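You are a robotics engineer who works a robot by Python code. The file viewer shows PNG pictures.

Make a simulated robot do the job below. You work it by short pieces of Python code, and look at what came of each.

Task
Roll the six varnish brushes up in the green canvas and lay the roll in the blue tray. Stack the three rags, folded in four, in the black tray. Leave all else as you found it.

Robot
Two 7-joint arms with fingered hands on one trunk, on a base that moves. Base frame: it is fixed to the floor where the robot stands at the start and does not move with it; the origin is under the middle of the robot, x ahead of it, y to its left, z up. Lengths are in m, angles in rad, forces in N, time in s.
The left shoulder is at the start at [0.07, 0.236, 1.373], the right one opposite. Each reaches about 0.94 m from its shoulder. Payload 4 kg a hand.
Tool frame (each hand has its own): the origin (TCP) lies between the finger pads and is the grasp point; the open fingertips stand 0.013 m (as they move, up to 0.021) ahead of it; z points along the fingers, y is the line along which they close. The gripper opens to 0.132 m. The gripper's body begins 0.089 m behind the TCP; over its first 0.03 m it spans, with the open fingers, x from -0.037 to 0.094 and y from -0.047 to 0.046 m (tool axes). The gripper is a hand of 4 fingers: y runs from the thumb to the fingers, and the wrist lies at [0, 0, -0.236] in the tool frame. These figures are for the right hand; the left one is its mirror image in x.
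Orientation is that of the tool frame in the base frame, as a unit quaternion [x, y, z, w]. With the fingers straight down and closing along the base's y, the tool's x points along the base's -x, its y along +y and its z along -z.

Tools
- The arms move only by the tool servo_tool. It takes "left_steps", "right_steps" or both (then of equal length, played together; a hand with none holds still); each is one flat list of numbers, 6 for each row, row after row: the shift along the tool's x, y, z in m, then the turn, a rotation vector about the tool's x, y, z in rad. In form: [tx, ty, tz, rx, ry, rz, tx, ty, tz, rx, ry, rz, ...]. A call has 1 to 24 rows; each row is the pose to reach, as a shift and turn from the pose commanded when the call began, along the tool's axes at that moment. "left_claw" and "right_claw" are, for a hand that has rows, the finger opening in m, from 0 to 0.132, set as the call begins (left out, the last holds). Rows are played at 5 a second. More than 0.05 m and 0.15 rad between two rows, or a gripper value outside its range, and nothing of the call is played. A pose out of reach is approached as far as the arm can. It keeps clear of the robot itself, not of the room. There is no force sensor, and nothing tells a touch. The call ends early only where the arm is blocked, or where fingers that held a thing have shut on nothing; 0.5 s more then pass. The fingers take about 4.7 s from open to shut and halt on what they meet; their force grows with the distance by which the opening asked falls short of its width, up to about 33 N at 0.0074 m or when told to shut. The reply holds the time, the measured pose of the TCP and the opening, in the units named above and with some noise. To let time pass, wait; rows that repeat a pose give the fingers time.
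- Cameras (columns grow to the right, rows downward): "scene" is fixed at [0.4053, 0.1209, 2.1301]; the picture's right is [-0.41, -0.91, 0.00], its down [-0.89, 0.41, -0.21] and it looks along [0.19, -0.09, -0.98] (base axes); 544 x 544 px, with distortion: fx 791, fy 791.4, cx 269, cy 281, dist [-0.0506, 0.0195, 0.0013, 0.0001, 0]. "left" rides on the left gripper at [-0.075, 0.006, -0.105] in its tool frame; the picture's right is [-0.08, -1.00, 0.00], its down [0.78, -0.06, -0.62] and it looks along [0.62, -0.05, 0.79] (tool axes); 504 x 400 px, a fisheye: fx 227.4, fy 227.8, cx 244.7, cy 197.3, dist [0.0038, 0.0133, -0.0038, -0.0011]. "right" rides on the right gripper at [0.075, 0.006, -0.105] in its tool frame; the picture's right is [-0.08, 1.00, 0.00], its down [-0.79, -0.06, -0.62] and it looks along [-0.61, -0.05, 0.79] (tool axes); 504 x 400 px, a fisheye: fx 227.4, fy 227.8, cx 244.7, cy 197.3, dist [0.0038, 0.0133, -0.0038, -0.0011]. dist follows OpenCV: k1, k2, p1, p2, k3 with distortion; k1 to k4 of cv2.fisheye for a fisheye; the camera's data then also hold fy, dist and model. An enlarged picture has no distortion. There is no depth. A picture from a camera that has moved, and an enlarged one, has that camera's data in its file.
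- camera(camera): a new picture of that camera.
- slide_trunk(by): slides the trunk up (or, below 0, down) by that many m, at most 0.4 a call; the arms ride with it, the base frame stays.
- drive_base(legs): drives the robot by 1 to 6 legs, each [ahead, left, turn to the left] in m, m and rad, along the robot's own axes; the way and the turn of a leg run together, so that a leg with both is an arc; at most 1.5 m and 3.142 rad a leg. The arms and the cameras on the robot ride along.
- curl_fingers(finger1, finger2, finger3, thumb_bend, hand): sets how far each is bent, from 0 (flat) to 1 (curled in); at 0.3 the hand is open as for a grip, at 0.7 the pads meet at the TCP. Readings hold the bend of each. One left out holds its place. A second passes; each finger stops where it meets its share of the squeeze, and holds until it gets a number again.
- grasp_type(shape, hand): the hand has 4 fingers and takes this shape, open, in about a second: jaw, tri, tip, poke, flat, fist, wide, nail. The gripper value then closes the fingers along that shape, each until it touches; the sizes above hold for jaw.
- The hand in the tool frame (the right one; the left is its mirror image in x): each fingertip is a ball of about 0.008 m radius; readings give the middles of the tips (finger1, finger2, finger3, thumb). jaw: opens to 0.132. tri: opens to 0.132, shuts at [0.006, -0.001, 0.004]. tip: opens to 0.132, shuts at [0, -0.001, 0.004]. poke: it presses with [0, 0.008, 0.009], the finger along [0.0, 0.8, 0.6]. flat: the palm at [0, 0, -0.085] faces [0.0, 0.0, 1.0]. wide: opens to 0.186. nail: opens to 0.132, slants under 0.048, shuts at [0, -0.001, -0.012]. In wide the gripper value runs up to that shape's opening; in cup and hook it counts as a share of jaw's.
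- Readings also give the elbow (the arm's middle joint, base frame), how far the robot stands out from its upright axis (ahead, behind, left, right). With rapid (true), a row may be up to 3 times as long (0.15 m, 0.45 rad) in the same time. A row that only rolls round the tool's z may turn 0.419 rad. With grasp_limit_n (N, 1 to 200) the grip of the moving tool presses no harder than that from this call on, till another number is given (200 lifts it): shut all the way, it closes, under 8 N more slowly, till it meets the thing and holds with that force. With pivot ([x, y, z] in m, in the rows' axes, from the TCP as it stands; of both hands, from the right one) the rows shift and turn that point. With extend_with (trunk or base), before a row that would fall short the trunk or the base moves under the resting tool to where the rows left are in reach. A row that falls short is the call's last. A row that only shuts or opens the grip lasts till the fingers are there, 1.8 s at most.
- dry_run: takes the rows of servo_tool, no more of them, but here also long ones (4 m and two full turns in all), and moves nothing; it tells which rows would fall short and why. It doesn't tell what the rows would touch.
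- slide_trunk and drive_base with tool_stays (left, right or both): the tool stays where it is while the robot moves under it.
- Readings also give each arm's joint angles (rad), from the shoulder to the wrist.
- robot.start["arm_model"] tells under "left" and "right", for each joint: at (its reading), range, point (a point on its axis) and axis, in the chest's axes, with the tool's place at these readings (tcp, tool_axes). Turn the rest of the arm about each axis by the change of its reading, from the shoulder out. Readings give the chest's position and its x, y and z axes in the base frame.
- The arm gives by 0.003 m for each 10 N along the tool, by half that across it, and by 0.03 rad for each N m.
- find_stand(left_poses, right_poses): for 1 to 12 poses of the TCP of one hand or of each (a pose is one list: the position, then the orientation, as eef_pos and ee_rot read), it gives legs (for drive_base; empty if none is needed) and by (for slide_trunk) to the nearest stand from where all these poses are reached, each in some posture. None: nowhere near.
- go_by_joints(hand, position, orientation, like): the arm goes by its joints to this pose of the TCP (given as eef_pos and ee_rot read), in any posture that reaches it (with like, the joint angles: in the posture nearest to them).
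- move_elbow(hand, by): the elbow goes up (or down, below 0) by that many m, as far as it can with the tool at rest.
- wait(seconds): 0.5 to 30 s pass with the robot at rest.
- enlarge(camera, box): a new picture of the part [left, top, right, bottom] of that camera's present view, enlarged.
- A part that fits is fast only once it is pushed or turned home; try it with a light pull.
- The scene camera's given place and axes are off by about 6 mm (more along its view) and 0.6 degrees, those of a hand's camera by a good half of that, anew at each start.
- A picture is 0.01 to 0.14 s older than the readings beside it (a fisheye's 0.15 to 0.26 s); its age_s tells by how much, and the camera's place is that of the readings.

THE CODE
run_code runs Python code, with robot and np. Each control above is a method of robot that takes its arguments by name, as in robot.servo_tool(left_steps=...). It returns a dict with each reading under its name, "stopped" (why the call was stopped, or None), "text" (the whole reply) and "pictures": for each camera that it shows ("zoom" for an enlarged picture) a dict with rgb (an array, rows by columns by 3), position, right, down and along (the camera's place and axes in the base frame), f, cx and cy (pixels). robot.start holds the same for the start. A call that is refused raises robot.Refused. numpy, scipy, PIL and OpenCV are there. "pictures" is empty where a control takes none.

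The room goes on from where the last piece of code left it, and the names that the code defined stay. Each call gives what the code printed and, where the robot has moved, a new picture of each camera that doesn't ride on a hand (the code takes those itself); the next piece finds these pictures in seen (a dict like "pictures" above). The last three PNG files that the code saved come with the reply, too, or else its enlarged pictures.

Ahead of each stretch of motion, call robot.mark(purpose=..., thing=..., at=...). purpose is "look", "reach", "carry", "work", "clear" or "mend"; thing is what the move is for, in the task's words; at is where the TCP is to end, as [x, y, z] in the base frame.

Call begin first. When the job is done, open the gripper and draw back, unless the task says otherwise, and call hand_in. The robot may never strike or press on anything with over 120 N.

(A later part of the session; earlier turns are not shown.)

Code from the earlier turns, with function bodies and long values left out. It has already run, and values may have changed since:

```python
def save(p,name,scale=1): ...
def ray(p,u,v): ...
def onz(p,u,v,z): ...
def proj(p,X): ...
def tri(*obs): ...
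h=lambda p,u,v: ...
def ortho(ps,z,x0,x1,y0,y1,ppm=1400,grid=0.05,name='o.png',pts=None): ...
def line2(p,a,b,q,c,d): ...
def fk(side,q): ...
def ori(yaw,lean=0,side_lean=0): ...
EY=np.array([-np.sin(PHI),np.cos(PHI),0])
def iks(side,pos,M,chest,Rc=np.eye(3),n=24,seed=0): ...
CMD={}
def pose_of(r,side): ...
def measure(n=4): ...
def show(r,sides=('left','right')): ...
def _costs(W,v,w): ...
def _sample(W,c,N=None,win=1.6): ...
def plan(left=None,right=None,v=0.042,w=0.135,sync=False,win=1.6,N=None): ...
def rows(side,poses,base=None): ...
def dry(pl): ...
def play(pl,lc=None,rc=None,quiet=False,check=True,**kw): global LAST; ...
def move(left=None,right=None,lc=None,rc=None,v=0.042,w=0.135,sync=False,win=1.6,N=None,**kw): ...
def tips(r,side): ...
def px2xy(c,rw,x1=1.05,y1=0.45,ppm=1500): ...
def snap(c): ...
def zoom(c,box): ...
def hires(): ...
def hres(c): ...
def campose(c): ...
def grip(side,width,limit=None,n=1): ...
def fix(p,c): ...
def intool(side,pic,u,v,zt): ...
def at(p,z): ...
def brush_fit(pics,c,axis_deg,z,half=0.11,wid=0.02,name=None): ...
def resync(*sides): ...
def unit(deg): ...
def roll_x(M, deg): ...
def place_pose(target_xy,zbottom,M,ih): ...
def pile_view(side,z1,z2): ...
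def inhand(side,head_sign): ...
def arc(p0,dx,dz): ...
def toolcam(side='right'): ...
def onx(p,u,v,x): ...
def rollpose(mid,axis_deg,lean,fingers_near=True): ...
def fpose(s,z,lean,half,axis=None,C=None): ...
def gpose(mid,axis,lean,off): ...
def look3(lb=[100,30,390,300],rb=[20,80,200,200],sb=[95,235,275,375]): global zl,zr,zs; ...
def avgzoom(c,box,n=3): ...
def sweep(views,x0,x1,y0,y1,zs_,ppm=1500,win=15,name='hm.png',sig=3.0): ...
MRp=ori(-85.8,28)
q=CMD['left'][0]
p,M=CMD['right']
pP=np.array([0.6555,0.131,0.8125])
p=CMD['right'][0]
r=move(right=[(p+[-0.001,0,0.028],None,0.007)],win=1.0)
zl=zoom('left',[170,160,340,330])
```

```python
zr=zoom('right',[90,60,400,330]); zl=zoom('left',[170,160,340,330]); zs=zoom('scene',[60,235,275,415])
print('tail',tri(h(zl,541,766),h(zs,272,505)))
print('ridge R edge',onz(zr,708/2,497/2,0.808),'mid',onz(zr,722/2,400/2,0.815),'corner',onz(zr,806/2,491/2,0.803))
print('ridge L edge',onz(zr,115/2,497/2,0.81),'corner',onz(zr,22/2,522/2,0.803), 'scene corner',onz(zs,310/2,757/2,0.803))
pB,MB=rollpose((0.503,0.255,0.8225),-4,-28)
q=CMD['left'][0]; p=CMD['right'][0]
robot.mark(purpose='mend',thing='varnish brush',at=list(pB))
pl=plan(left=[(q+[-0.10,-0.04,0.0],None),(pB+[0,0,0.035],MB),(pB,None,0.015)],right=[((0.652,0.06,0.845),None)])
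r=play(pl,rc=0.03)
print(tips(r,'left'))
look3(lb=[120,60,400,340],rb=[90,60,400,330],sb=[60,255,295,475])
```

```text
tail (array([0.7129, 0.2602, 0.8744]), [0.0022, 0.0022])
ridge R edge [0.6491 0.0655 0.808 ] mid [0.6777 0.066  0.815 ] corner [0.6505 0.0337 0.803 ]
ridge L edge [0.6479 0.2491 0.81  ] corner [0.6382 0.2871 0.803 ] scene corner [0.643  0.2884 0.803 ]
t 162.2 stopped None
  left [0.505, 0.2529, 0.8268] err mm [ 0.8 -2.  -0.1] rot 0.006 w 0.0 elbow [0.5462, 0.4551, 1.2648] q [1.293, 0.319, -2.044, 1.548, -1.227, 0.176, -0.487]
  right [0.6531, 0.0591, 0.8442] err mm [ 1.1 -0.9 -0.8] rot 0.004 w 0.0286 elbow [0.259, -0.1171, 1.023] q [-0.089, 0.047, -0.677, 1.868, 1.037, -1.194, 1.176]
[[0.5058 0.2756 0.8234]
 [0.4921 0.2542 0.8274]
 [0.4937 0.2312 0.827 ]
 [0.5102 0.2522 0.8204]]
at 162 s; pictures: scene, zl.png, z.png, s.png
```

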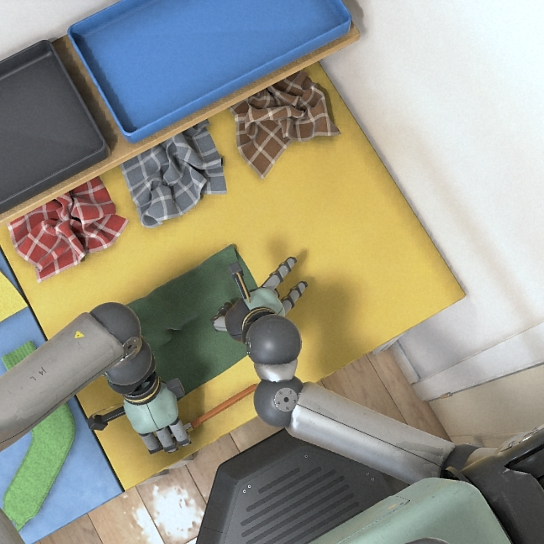

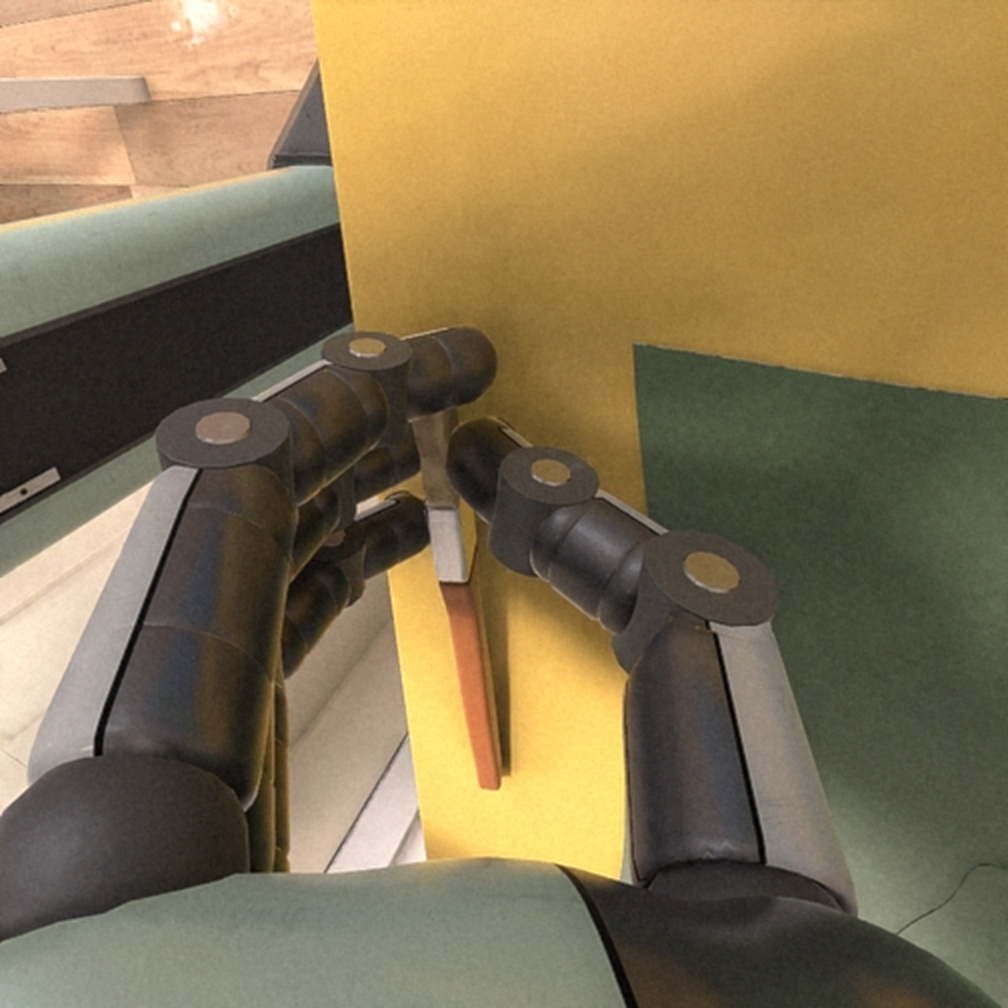

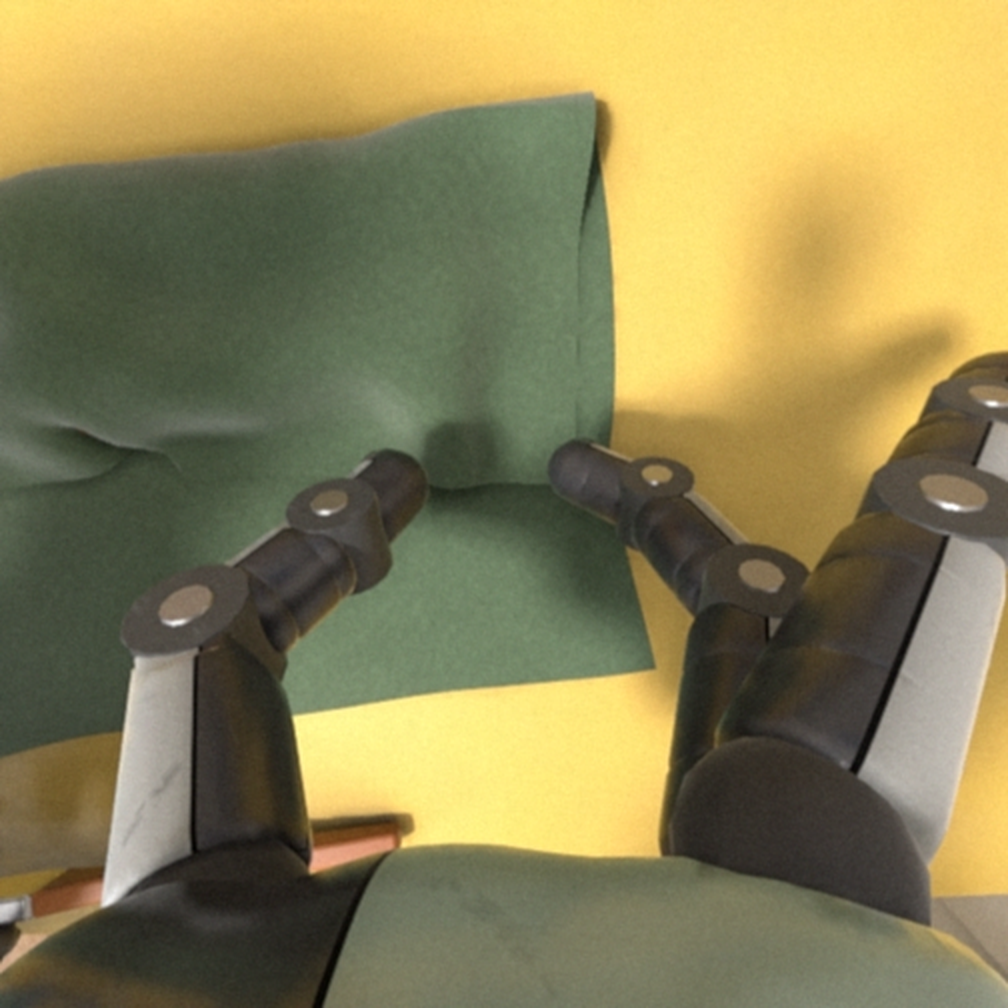

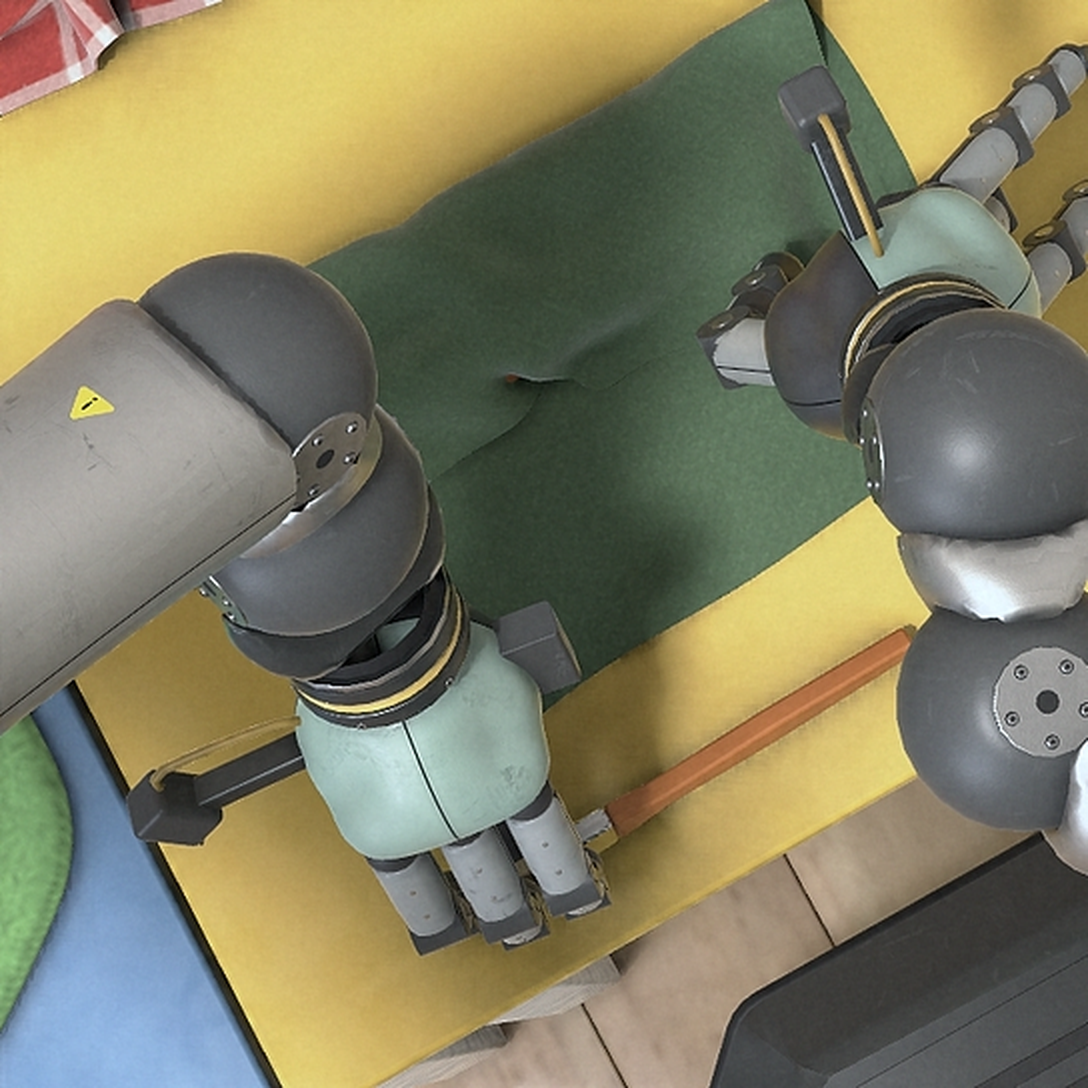

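```python
p,M=CMD['left']
r=play({'left':[(p-[0,0,0.002],M)]*5},lc=0.028,check=False)
MLp=ori(97,22)
r=move(left=[(p+[0.005,0,0.03],None,0.02),((0.635,0.265,0.875),MLp)])
r=robot.grasp_type(shape='tip',hand='left'); LAST=r
Vs=[[avgzoom('left',[130,70,300,240]),avgzoom('left',[250,70,420,240])],[avgzoom('right',[160,70,330,240]),avgzoom('right',[40,90,200,250])]]
ortho(Vs[0],0.806,0.58,0.78,0.0,0.32,ppm=3200,grid=0.02,name='ol.png');ortho(Vs[1],0.805,0.58,0.78,0.0,0.32,ppm=3200,grid=0.02,name='or.png');
```

```text
t 164.0 stopped None
  left [0.5046, 0.2535, 0.8246] err mm [ 0.4 -1.4 -0.3] rot 0.006 w 0.028 elbow [0.5451, 0.455, 1.2639] q [1.288, 0.319, -2.047, 1.545, -1.223, 0.173, -0.49]
t 167.4 stopped None
  left [0.635, 0.2642, 0.8742] err mm [ 0.  -0.8 -0.8] rot 0.006 w 0.0283 elbow [0.547, 0.492, 1.3331] q [1.508, 0.421, -2.218, 1.977, -0.918, -0.686, -1.628]
at 168 s; pictures: scene, ol.png, or.png
```

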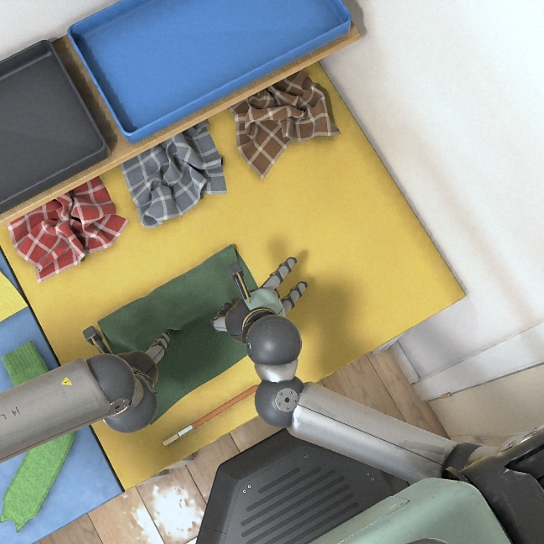

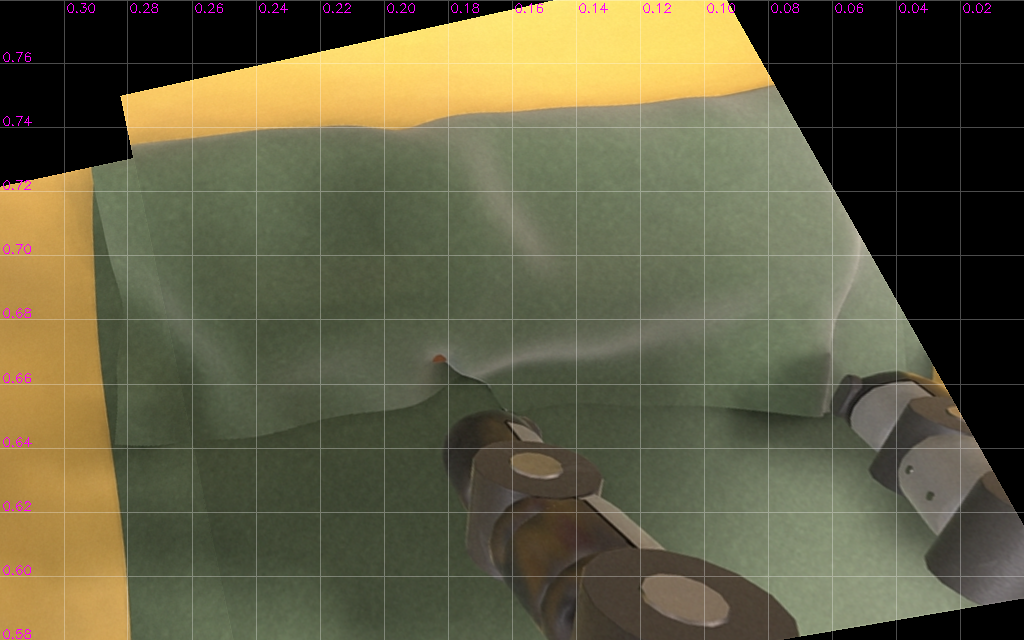

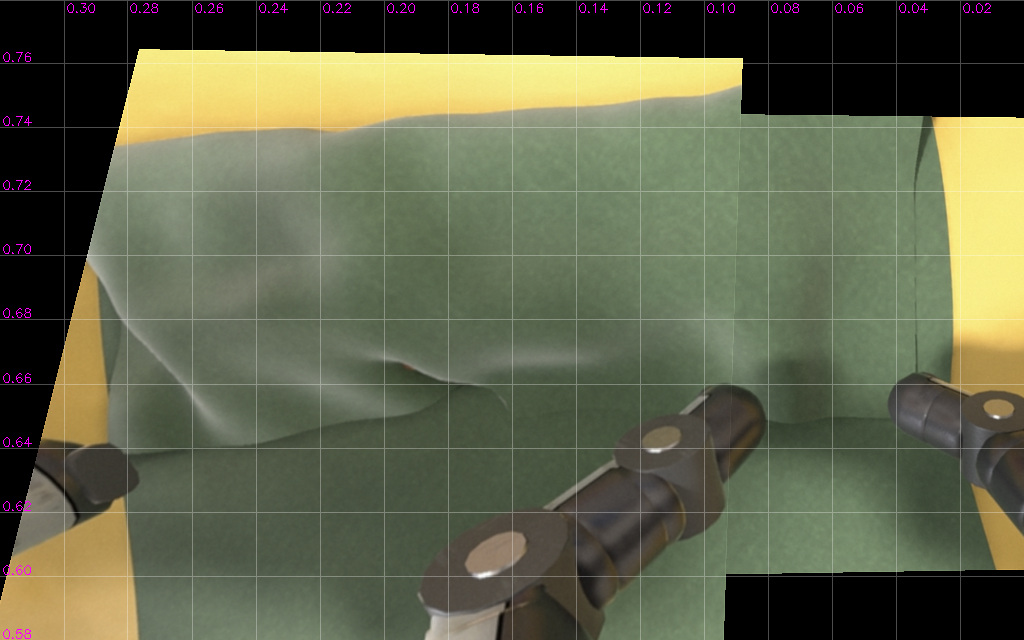

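```python
gR=np.array([0.658,0.066,0.8125]); gL=np.array([0.6515,0.253,0.8135]); MRp=ori(-85.8,22)
robot.mark(purpose='mend',thing='green canvas',at=list(gR))
r=move(right=[(gR+[0,0,0.016],MRp,None,12),(gR,None,0.005)],left=[(gL+[0,0,0.016],MLp,None,12),(gL,None,0.005)],lc=0.037,rc=0.037,sync=True)
pl={'right':[(gR+EY*0.001*min(i,5),MRp) for i in range(1,8)],'left':[(gL-EY*0.001*min(i,5),MLp) for i in range(1,8)]}
r=play(pl,lc=0.0,rc=0.0,grasp_limit_n=15,check=False)
print(r['right_fingertips'],r['left_fingertips'])
save(zoom('right',[130,80,360,290]),'z.png',2); save(zoom('left',[130,80,360,290]),'zl.png',2)
```

```text
t 172.2 stopped None
  left [0.6518, 0.2525, 0.8145] err mm [ 0.3 -0.5  1. ] rot 0.007 w 0.0375 elbow [0.542, 0.4782, 1.2819] q [1.351, 0.382, -2.196, 1.77, -0.799, -0.705, -1.801]
  right [0.659, 0.0661, 0.8151] err mm [1.  0.1 2.6] rot 0.008 w 0.0361 elbow [0.2689, -0.092, 1.025] q [-0.061, -0.03, -0.586, 1.744, 0.935, -1.237, 1.196]
t 174.1 stopped None
  right [0.6588, 0.0723, 0.8155] err mm [1.2 1.3 3. ] rot 0.014 w 0.0003 elbow [0.2701, -0.0888, 1.0251] q [-0.058, -0.038, -0.597, 1.737, 0.941, -1.234, 1.197]
  left [0.6522, 0.2451, 0.8151] err mm [ 0.3 -2.9  1.6] rot 0.008 w 0.0 elbow [0.544, 0.4749, 1.281] q [1.347, 0.37, -2.189, 1.766, -0.801, -0.703, -1.794]
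[[0.0227, 0.1012, -0.0115], [0.0002, 0.0054, 0.0062], [-0.0238, 0.1, -0.0089], [0.0003, -0.0133, 0.0044]] [[-0.0228, 0.1025, -0.0118], [-0.0002, 0.0091, 0.0059], [0.0225, 0.0997, -0.0102], [0.0006, -0.0106, 0.0047]]
at 174 s; pictures: scene, z.png, zl.png
```

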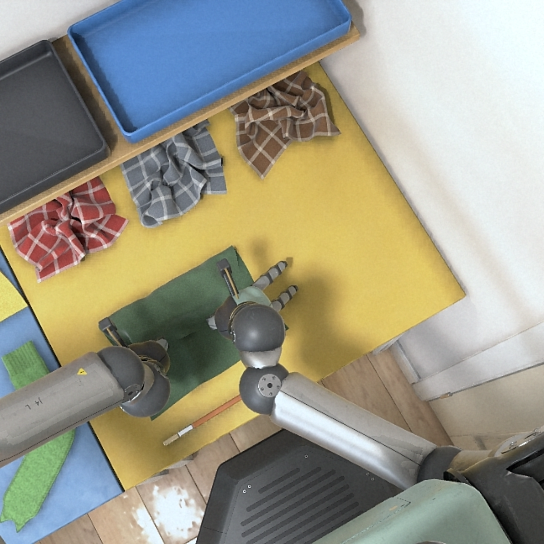

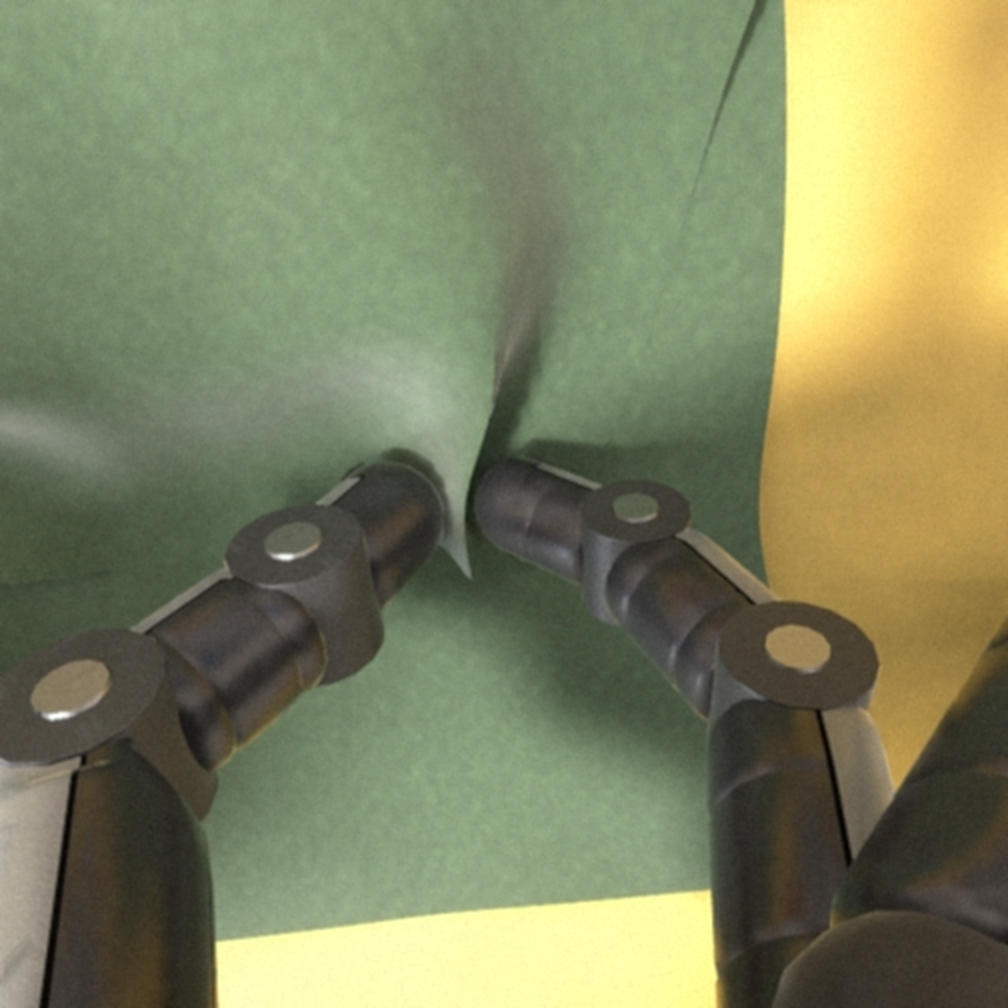

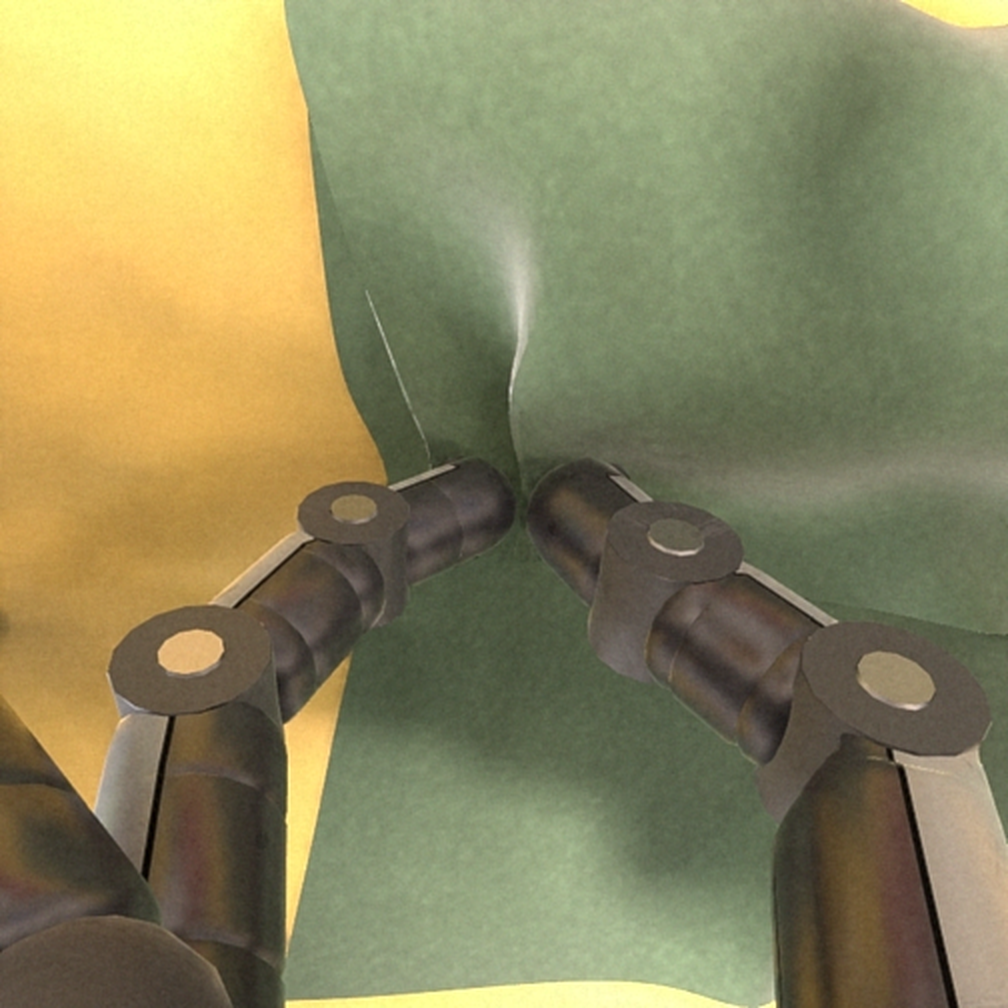

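```python
pR0=CMD['right'][0].copy(); pL0=CMD['left'][0].copy(); pR0[2]=0.816; pL0[2]=0.8155
r=move(right=[(arc(pR0,0.002,0.03),None,0.008)],left=[(arc(pL0,0.002,0.03),None,0.008)],sync=True,win=1.0)
save(zoom('right',[40,60,350,330]),'z.png',2); save(zoom('left',[140,60,450,330]),'zl.png',2); save(zoom('scene',[80,235,295,435]),'s.png',2)
```

```text
t 175.9 stopped None
  left [0.6539, 0.247, 0.8453] err mm [ 0.  -1.2 -0.2] rot 0.007 w 0.0 elbow [0.5457, 0.481, 1.299] q [1.401, 0.393, -2.152, 1.838, -0.894, -0.689, -1.731]
  right [0.6603, 0.0705, 0.8462] err mm [ 0.7 -0.6  0.2] rot 0.005 w 0.0 elbow [0.3089, -0.1221, 1.0261] q [0.059, 0.075, -0.766, 1.789, 1.175, -1.379, 1.161]
at 176 s; pictures: scene, z.png, zl.png, s.png
```

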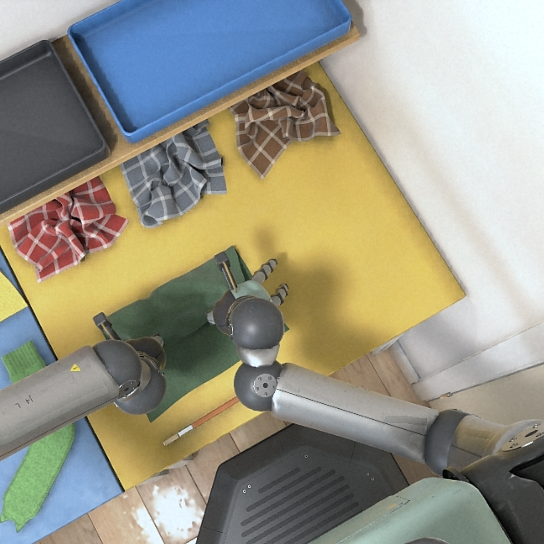

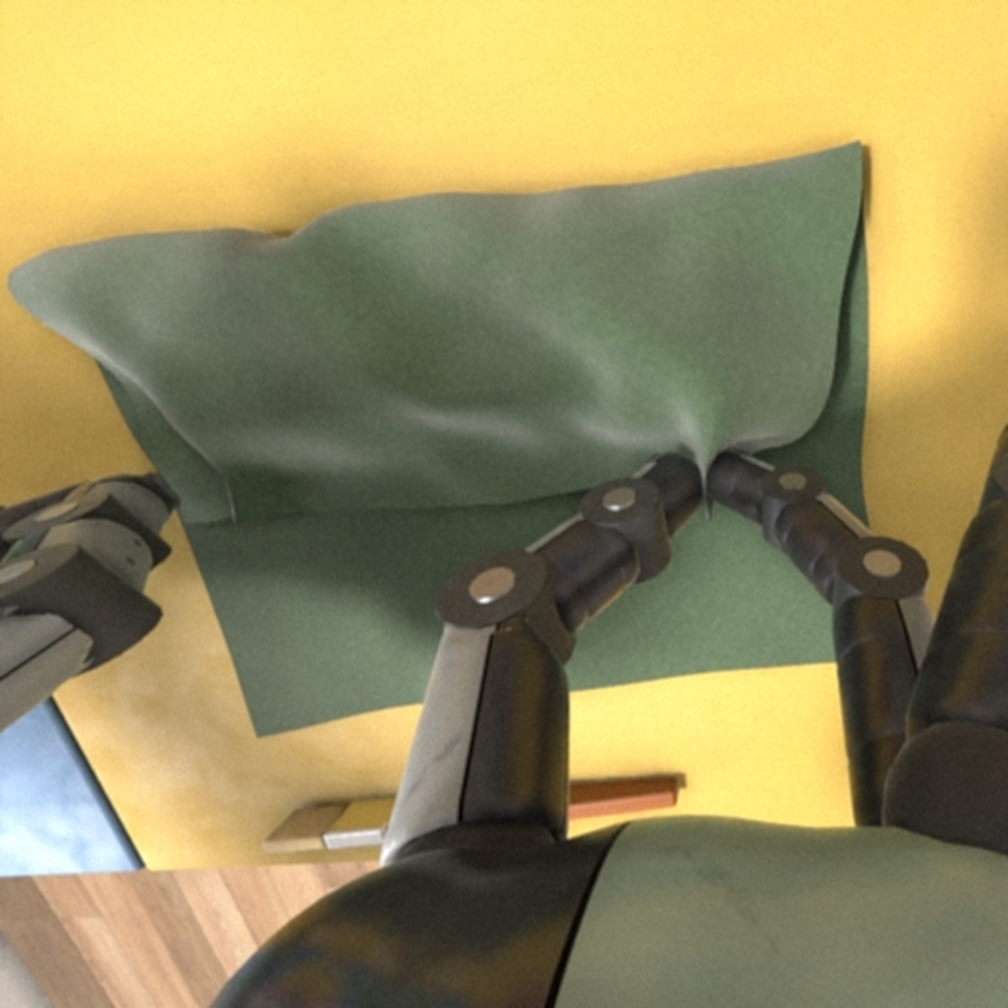

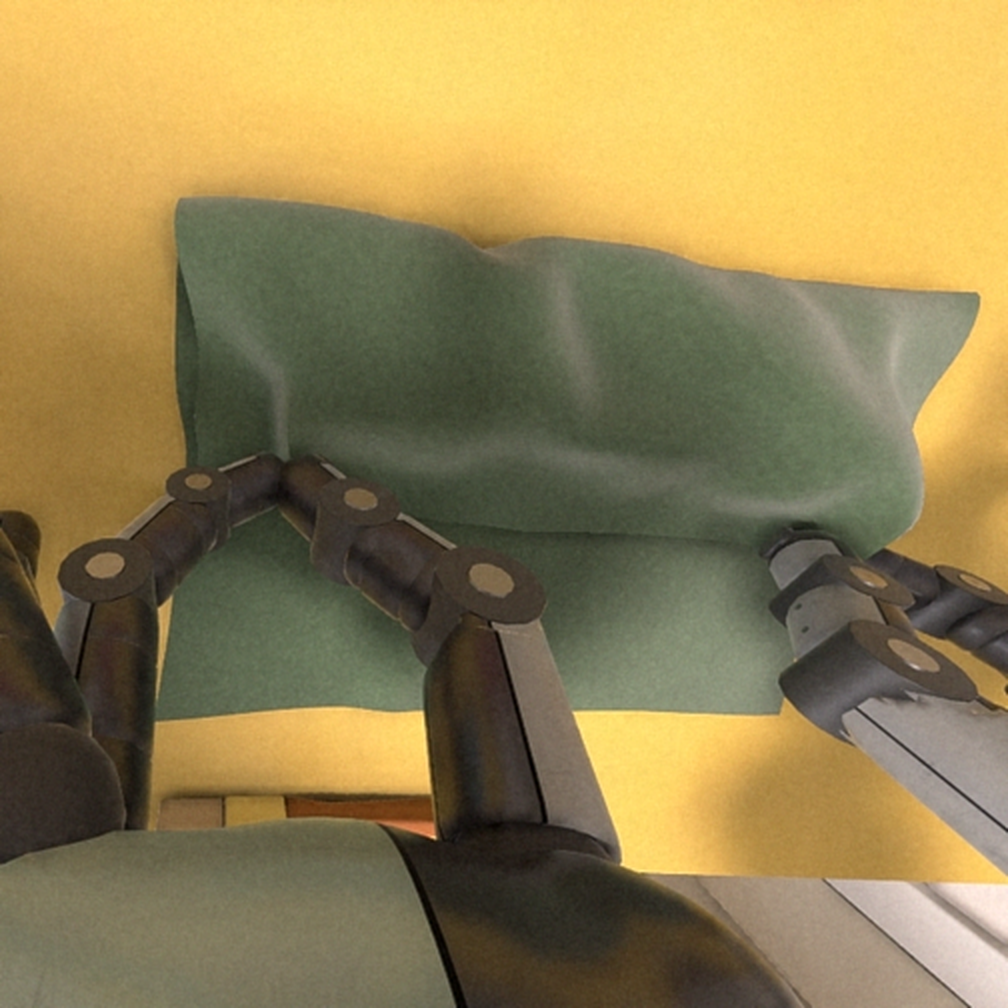

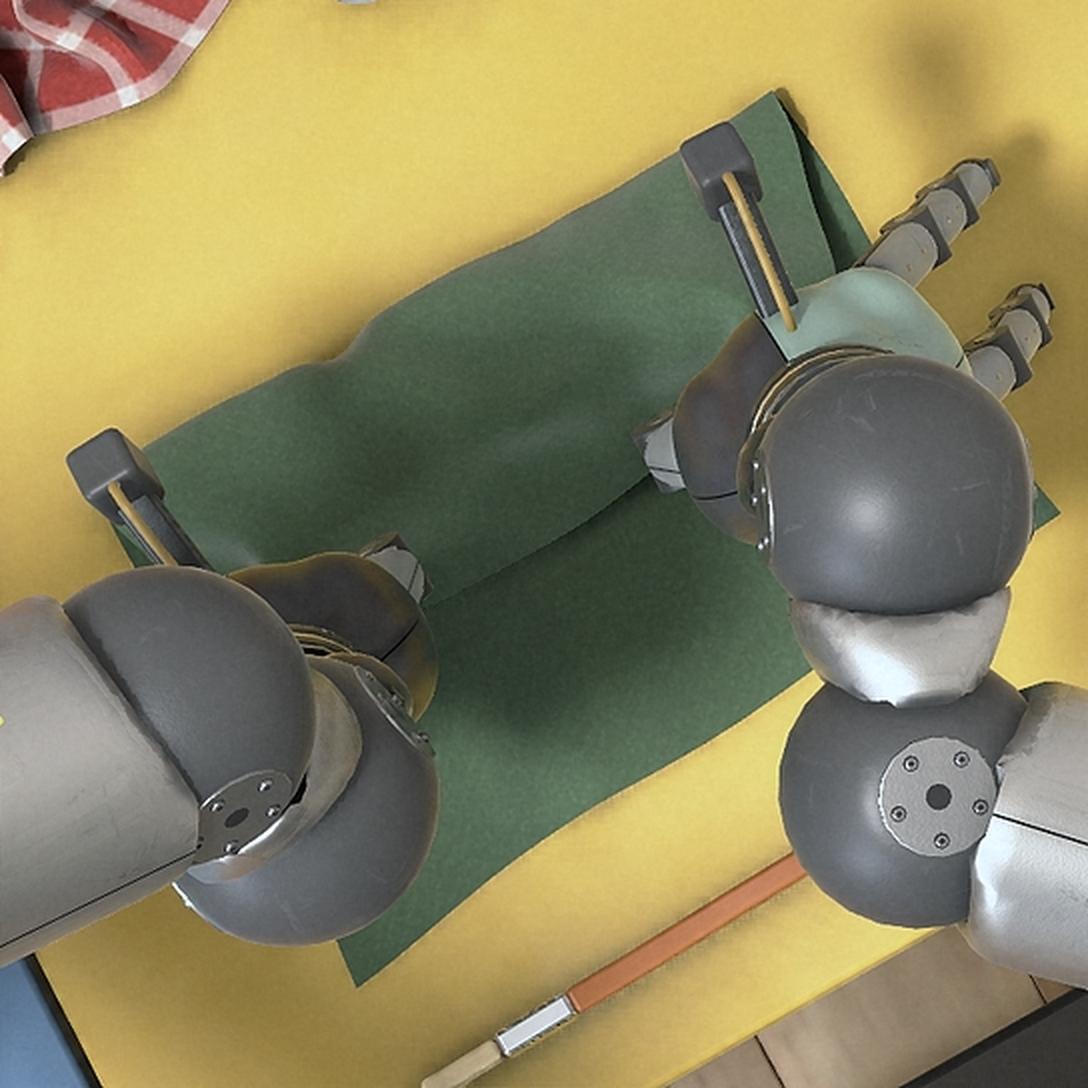

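```python
zr=zoom('right',[40,60,350,330]); zl=zoom('left',[140,60,450,330])
print('ridge',onz(zl,283/2,440/2,0.812),onz(zl,280/2,380/2,0.815),'end',onz(zr,233/2,520/2,0.808),'corner',onz(zr,188/2,524/2,0.803))
gL=np.array([0.655,0.247,0.8125]); p=CMD['right'][0]
r=move(left=[(gL+[0,0,0.018],MLp,None,7),(gL,None,0.005)],right=[(p+0.012*EY-[0,0,0.008],None,None,7)],lc=0.046)
r=play({'left':[(gL,MLp)]*10},lc=0.0,grasp_limit_n=25,check=False)
print(r['left_fingertips'])
save(zoom('right',[40,60,350,330]),'z.png',2); save(zoom('left',[130,80,360,290]),'zl.png',2)
```

```text
ridge [0.6646 0.2475 0.812 ] [0.6833 0.2525 0.815 ] end [0.6395 0.2522 0.808 ] corner [0.6363 0.2762 0.803 ]
t 179.6 stopped None
  left [0.655, 0.2462, 0.8141] err mm [ 0.  -0.8  1.6] rot 0.006 w 0.047 elbow [0.544, 0.472, 1.28] q [1.344, 0.365, -2.182, 1.752, -0.817, -0.7, -1.796]
  right [0.6594, 0.083, 0.8376] err mm [ 0.7 -0.1 -0.4] rot 0.005 w 0.0 elbow [0.3031, -0.1059, 1.0259] q [0.044, 0.028, -0.749, 1.747, 1.136, -1.335, 1.171]
t 185.6 stopped None
  left [0.6556, 0.2429, 0.8155] err mm [ 0.6 -4.1  3. ] rot 0.005 w 0.0 elbow [0.544, 0.472, 1.28] q [1.346, 0.363, -2.178, 1.756, -0.815, -0.703, -1.794]
[[-0.023, 0.0835, 0.0017], [0.0001, 0.0045, 0.0048], [0.0237, 0.0882, 0.0004], [0.0001, -0.0123, 0.0049]]
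at 186 s; pictures: scene, z.png, zl.png
```

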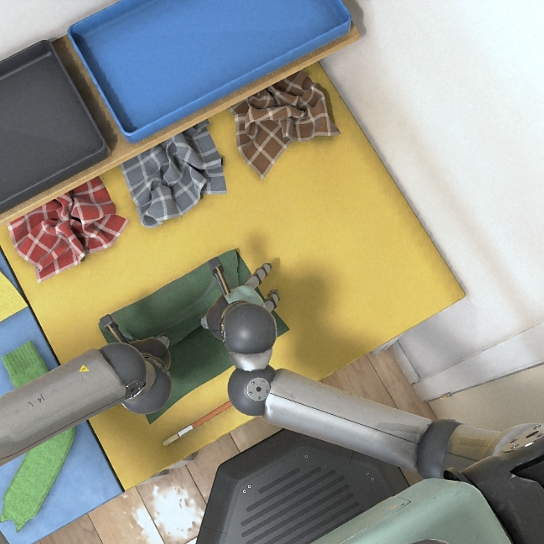

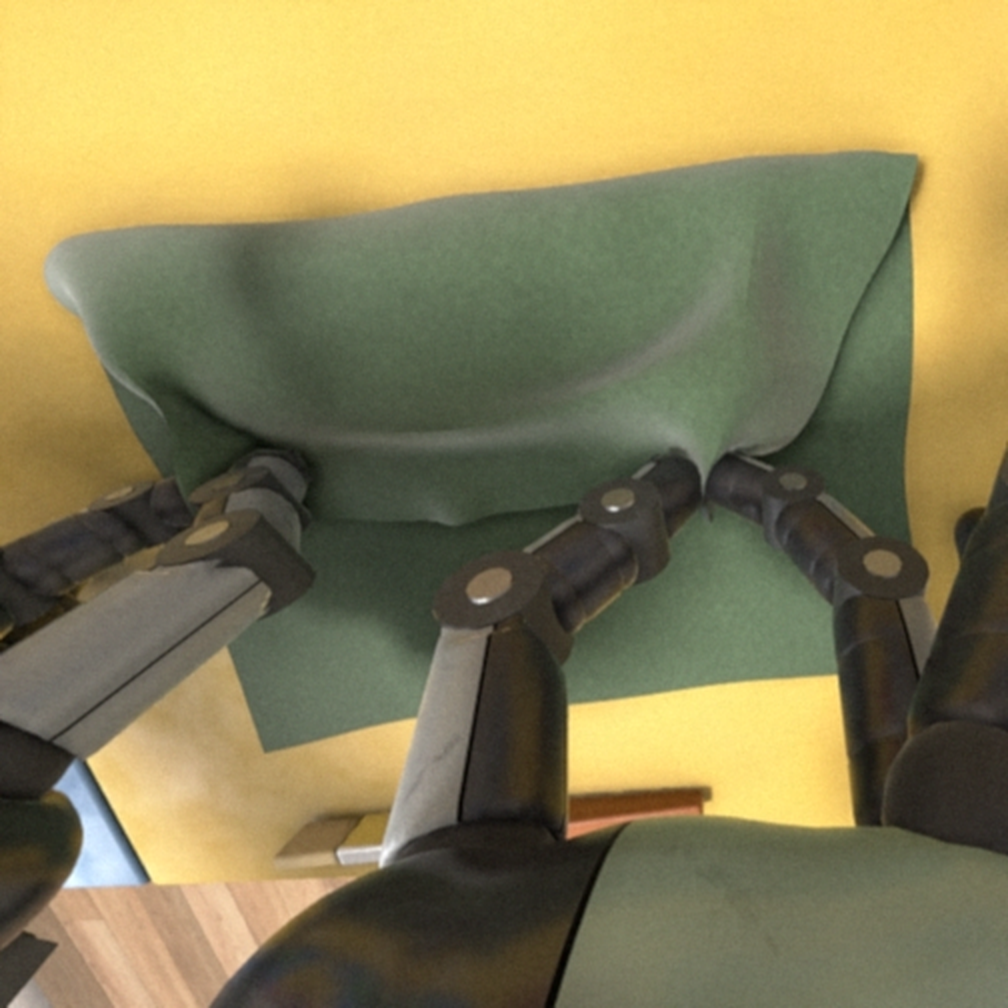

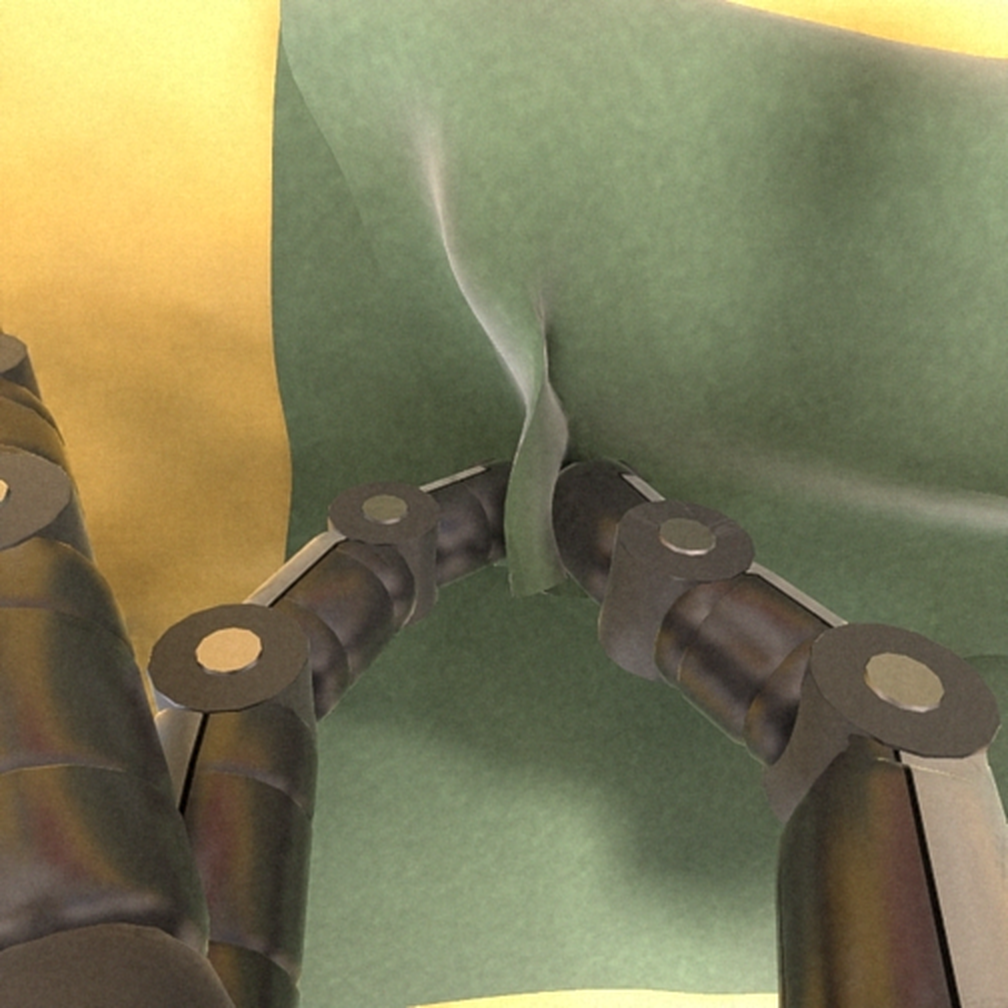

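```python
pR=CMD['right'][0]; pL=CMD['left'][0]
uR=unit(6.5)
wr=[(np.array([0.662,0.078,0.85]),None),(np.array([0.69,0.072,0.888]),None),(np.array([0.75,0.076,0.905]),ori(-85.8,18)),(np.array([0.80,0.08,0.885]),ori(-85.8,16)),(np.array([0.826,0.082,0.84]),ori(-85.8,16))]
wl=[(np.array([0.655,0.247,0.85]),None),(np.array([0.676,0.252,0.888]),None),(np.array([0.732,0.257,0.905]),ori(97,18)),(np.array([0.782,0.261,0.885]),ori(97,16)),(np.array([0.808,0.263,0.84]),ori(97,16))]
robot.mark(purpose='mend',thing='green canvas',at=list(wr[-1][0]))
r=move(right=wr,left=wl,sync=True,v=0.016,win=1.2)
save(snap('right'),'z.png',2); save(snap('left'),'zl.png',2); save(zoom('scene',[80,215,295,435]),'s.png',2)
```

```text
t 190.4 stopped None
  left [0.8085, 0.2558, 0.8398] err mm [ 0.5 -7.2 -0.2] rot 0.016 w 0.0 elbow [0.5619, 0.4319, 1.2999] q [1.405, 0.244, -2.093, 1.213, -0.826, -0.201, -2.086]
  right [0.8256, 0.0866, 0.8406] err mm [-0.4  4.6  0.6] rot 0.010 w 0.0 elbow [0.4252, -0.0471, 1.0699] q [0.412, -0.147, -0.354, 1.223, 0.429, -1.372, 1.52]
at 190 s; pictures: scene, z.png, zl.png, s.png
```

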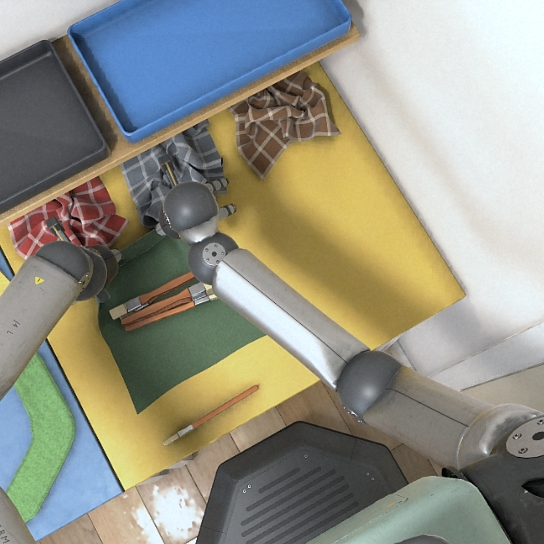

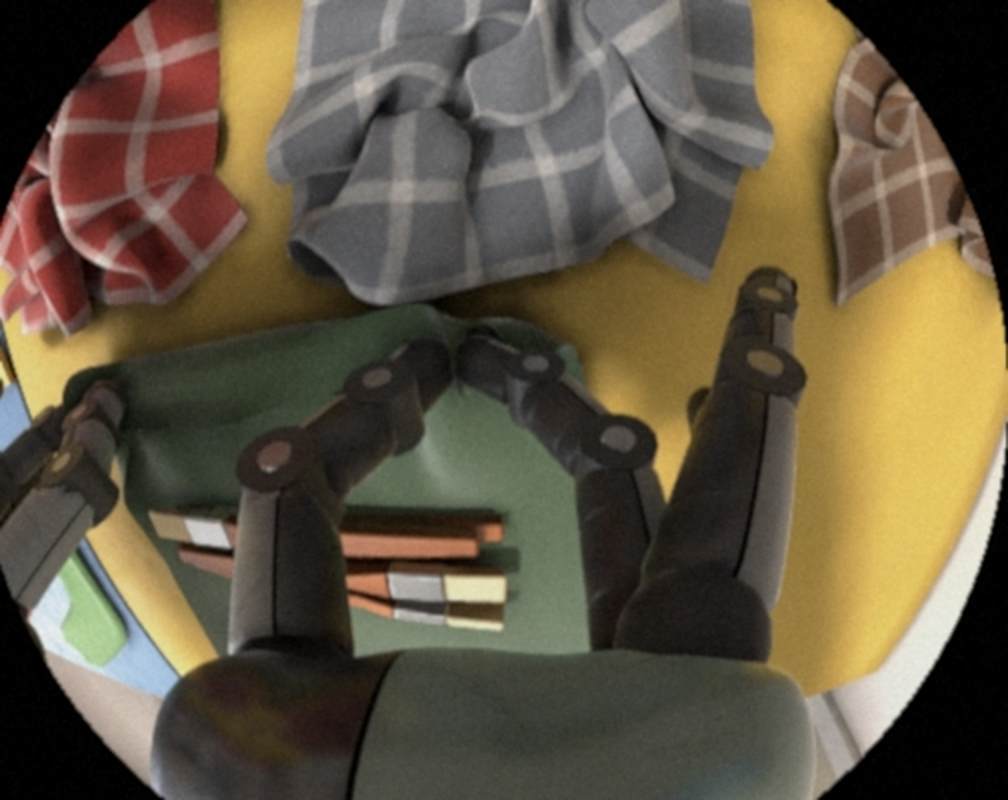

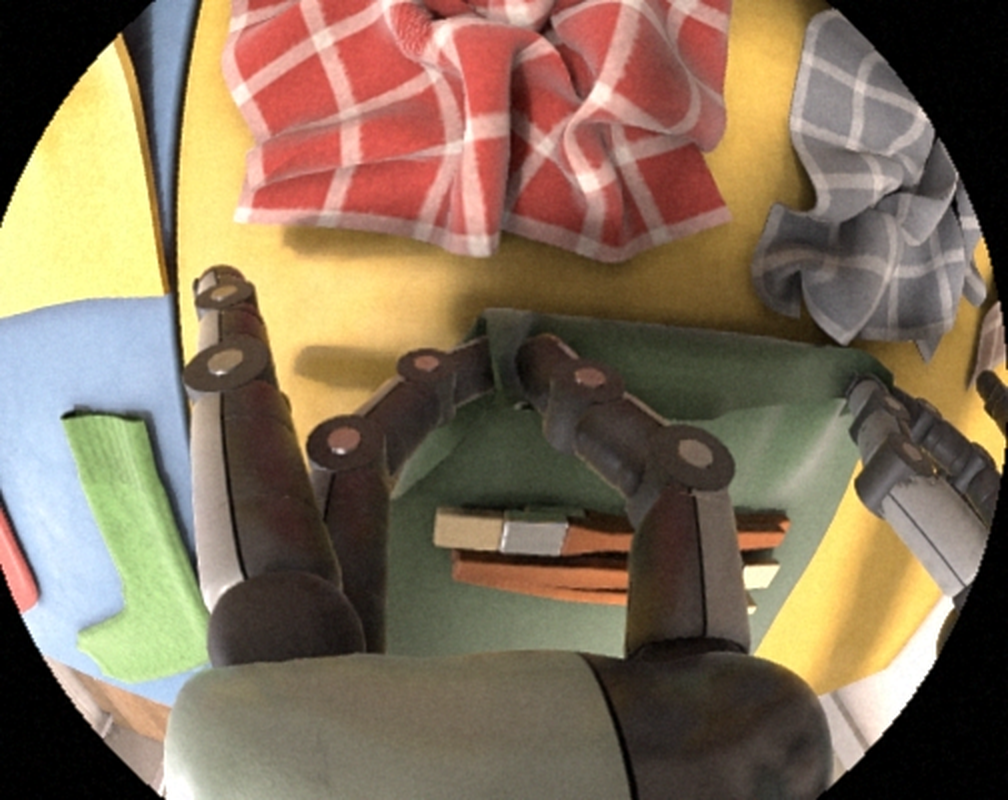

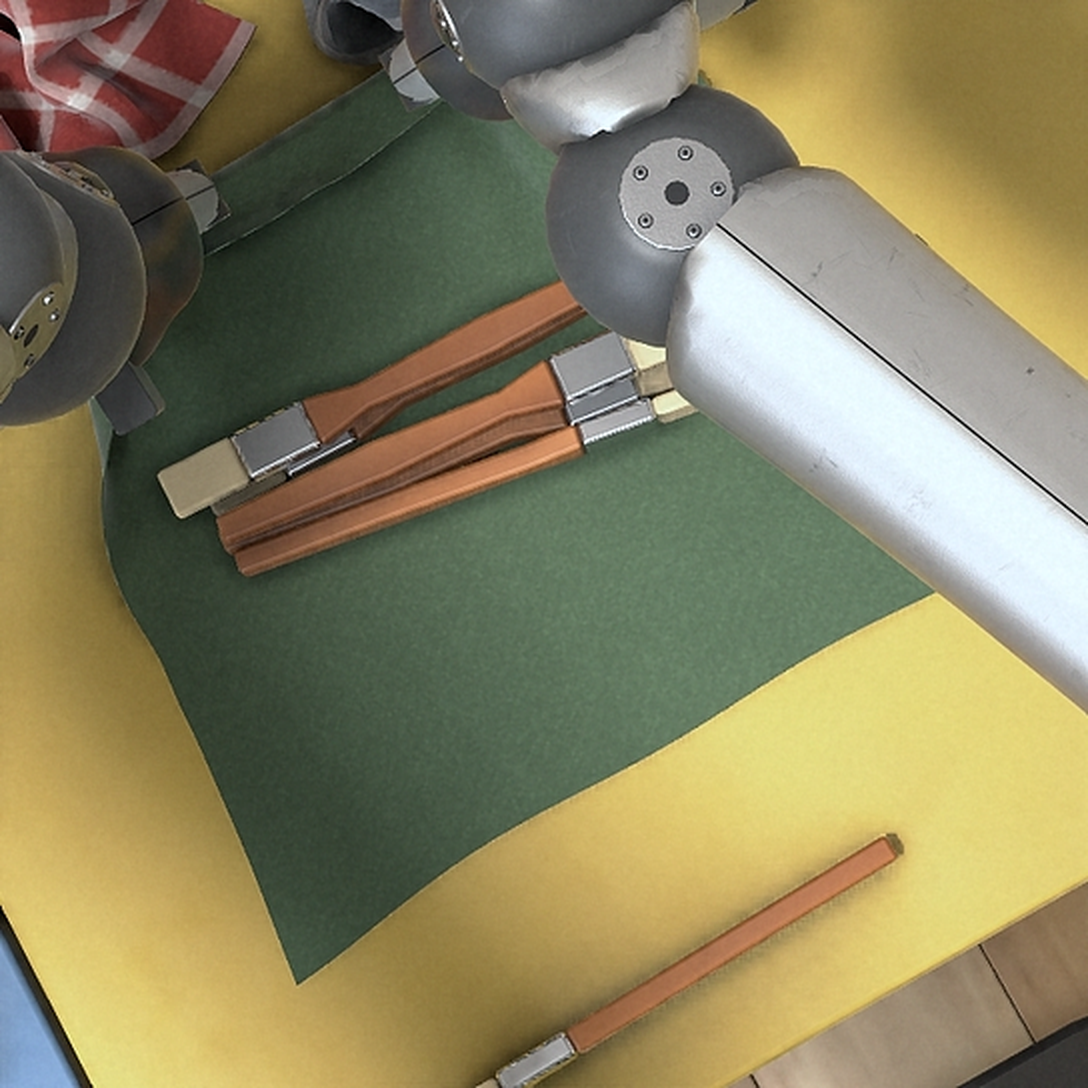

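```python
r=move(right=[(np.array([0.826,0.089,0.835]),None),(np.array([0.828,0.089,0.822]),None)],left=[(np.array([0.808,0.254,0.835]),None),(np.array([0.810,0.254,0.823]),None)],sync=True,v=0.01,win=1.0)
r=play({'right':[CMD['right']]*4},rc=0.028,check=False)
p=CMD['right'][0]
cS=np.array([0.507,0.178]); MS=ori(4,5)
robot.mark(purpose='mend',thing='varnish brush',at=[*cS,0.813])
r=move(right=[(p+[-0.005,0,0.035],None,0.015),((0.66,0.08,0.885),ori(-40,12)),(at(cS,0.86),MS),(at(cS,0.84),None,0.02)])
S=hires(); ortho(S,0.81,0.46,0.88,-0.05,0.38,ppm=2400,grid=0.02,name='o.png')
RR=hres('right'); ortho(RR,0.814,0.46,0.56,0.06,0.30,ppm=4500,grid=0.01,name='or.png');
```

```text
t 191.6 stopped None
  left [0.8103, 0.252, 0.8223] err mm [ 0.3 -2.  -0.7] rot 0.007 w 0.0 elbow [0.562, 0.419, 1.287] q [1.368, 0.206, -2.103, 1.145, -0.808, -0.197, -2.1]
  right [0.8286, 0.0889, 0.8219] err mm [ 0.6 -0.1 -0.1] rot 0.005 w 0.0 elbow [0.4269, -0.0411, 1.0732] q [0.422, -0.164, -0.339, 1.148, 0.421, -1.311, 1.525]
t 193.2 stopped None
  right [0.8286, 0.0884, 0.822] err mm [ 0.6 -0.6  0. ] rot 0.005 w 0.0291 elbow [0.428, -0.042, 1.0732] q [0.422, -0.162, -0.34, 1.148, 0.421, -1.309, 1.527]
t 197.0 stopped None
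  right [0.5074, 0.177, 0.8389] err mm [ 0.4 -1.  -1.1] rot 0.006 w 0.0291 elbow [0.2939, -0.1251, 1.024] q [0.024, 0.093, -0.927, 1.861, 0.021, -1.752, 0.913]
at 197 s; pictures: scene, o.png, or.png
```

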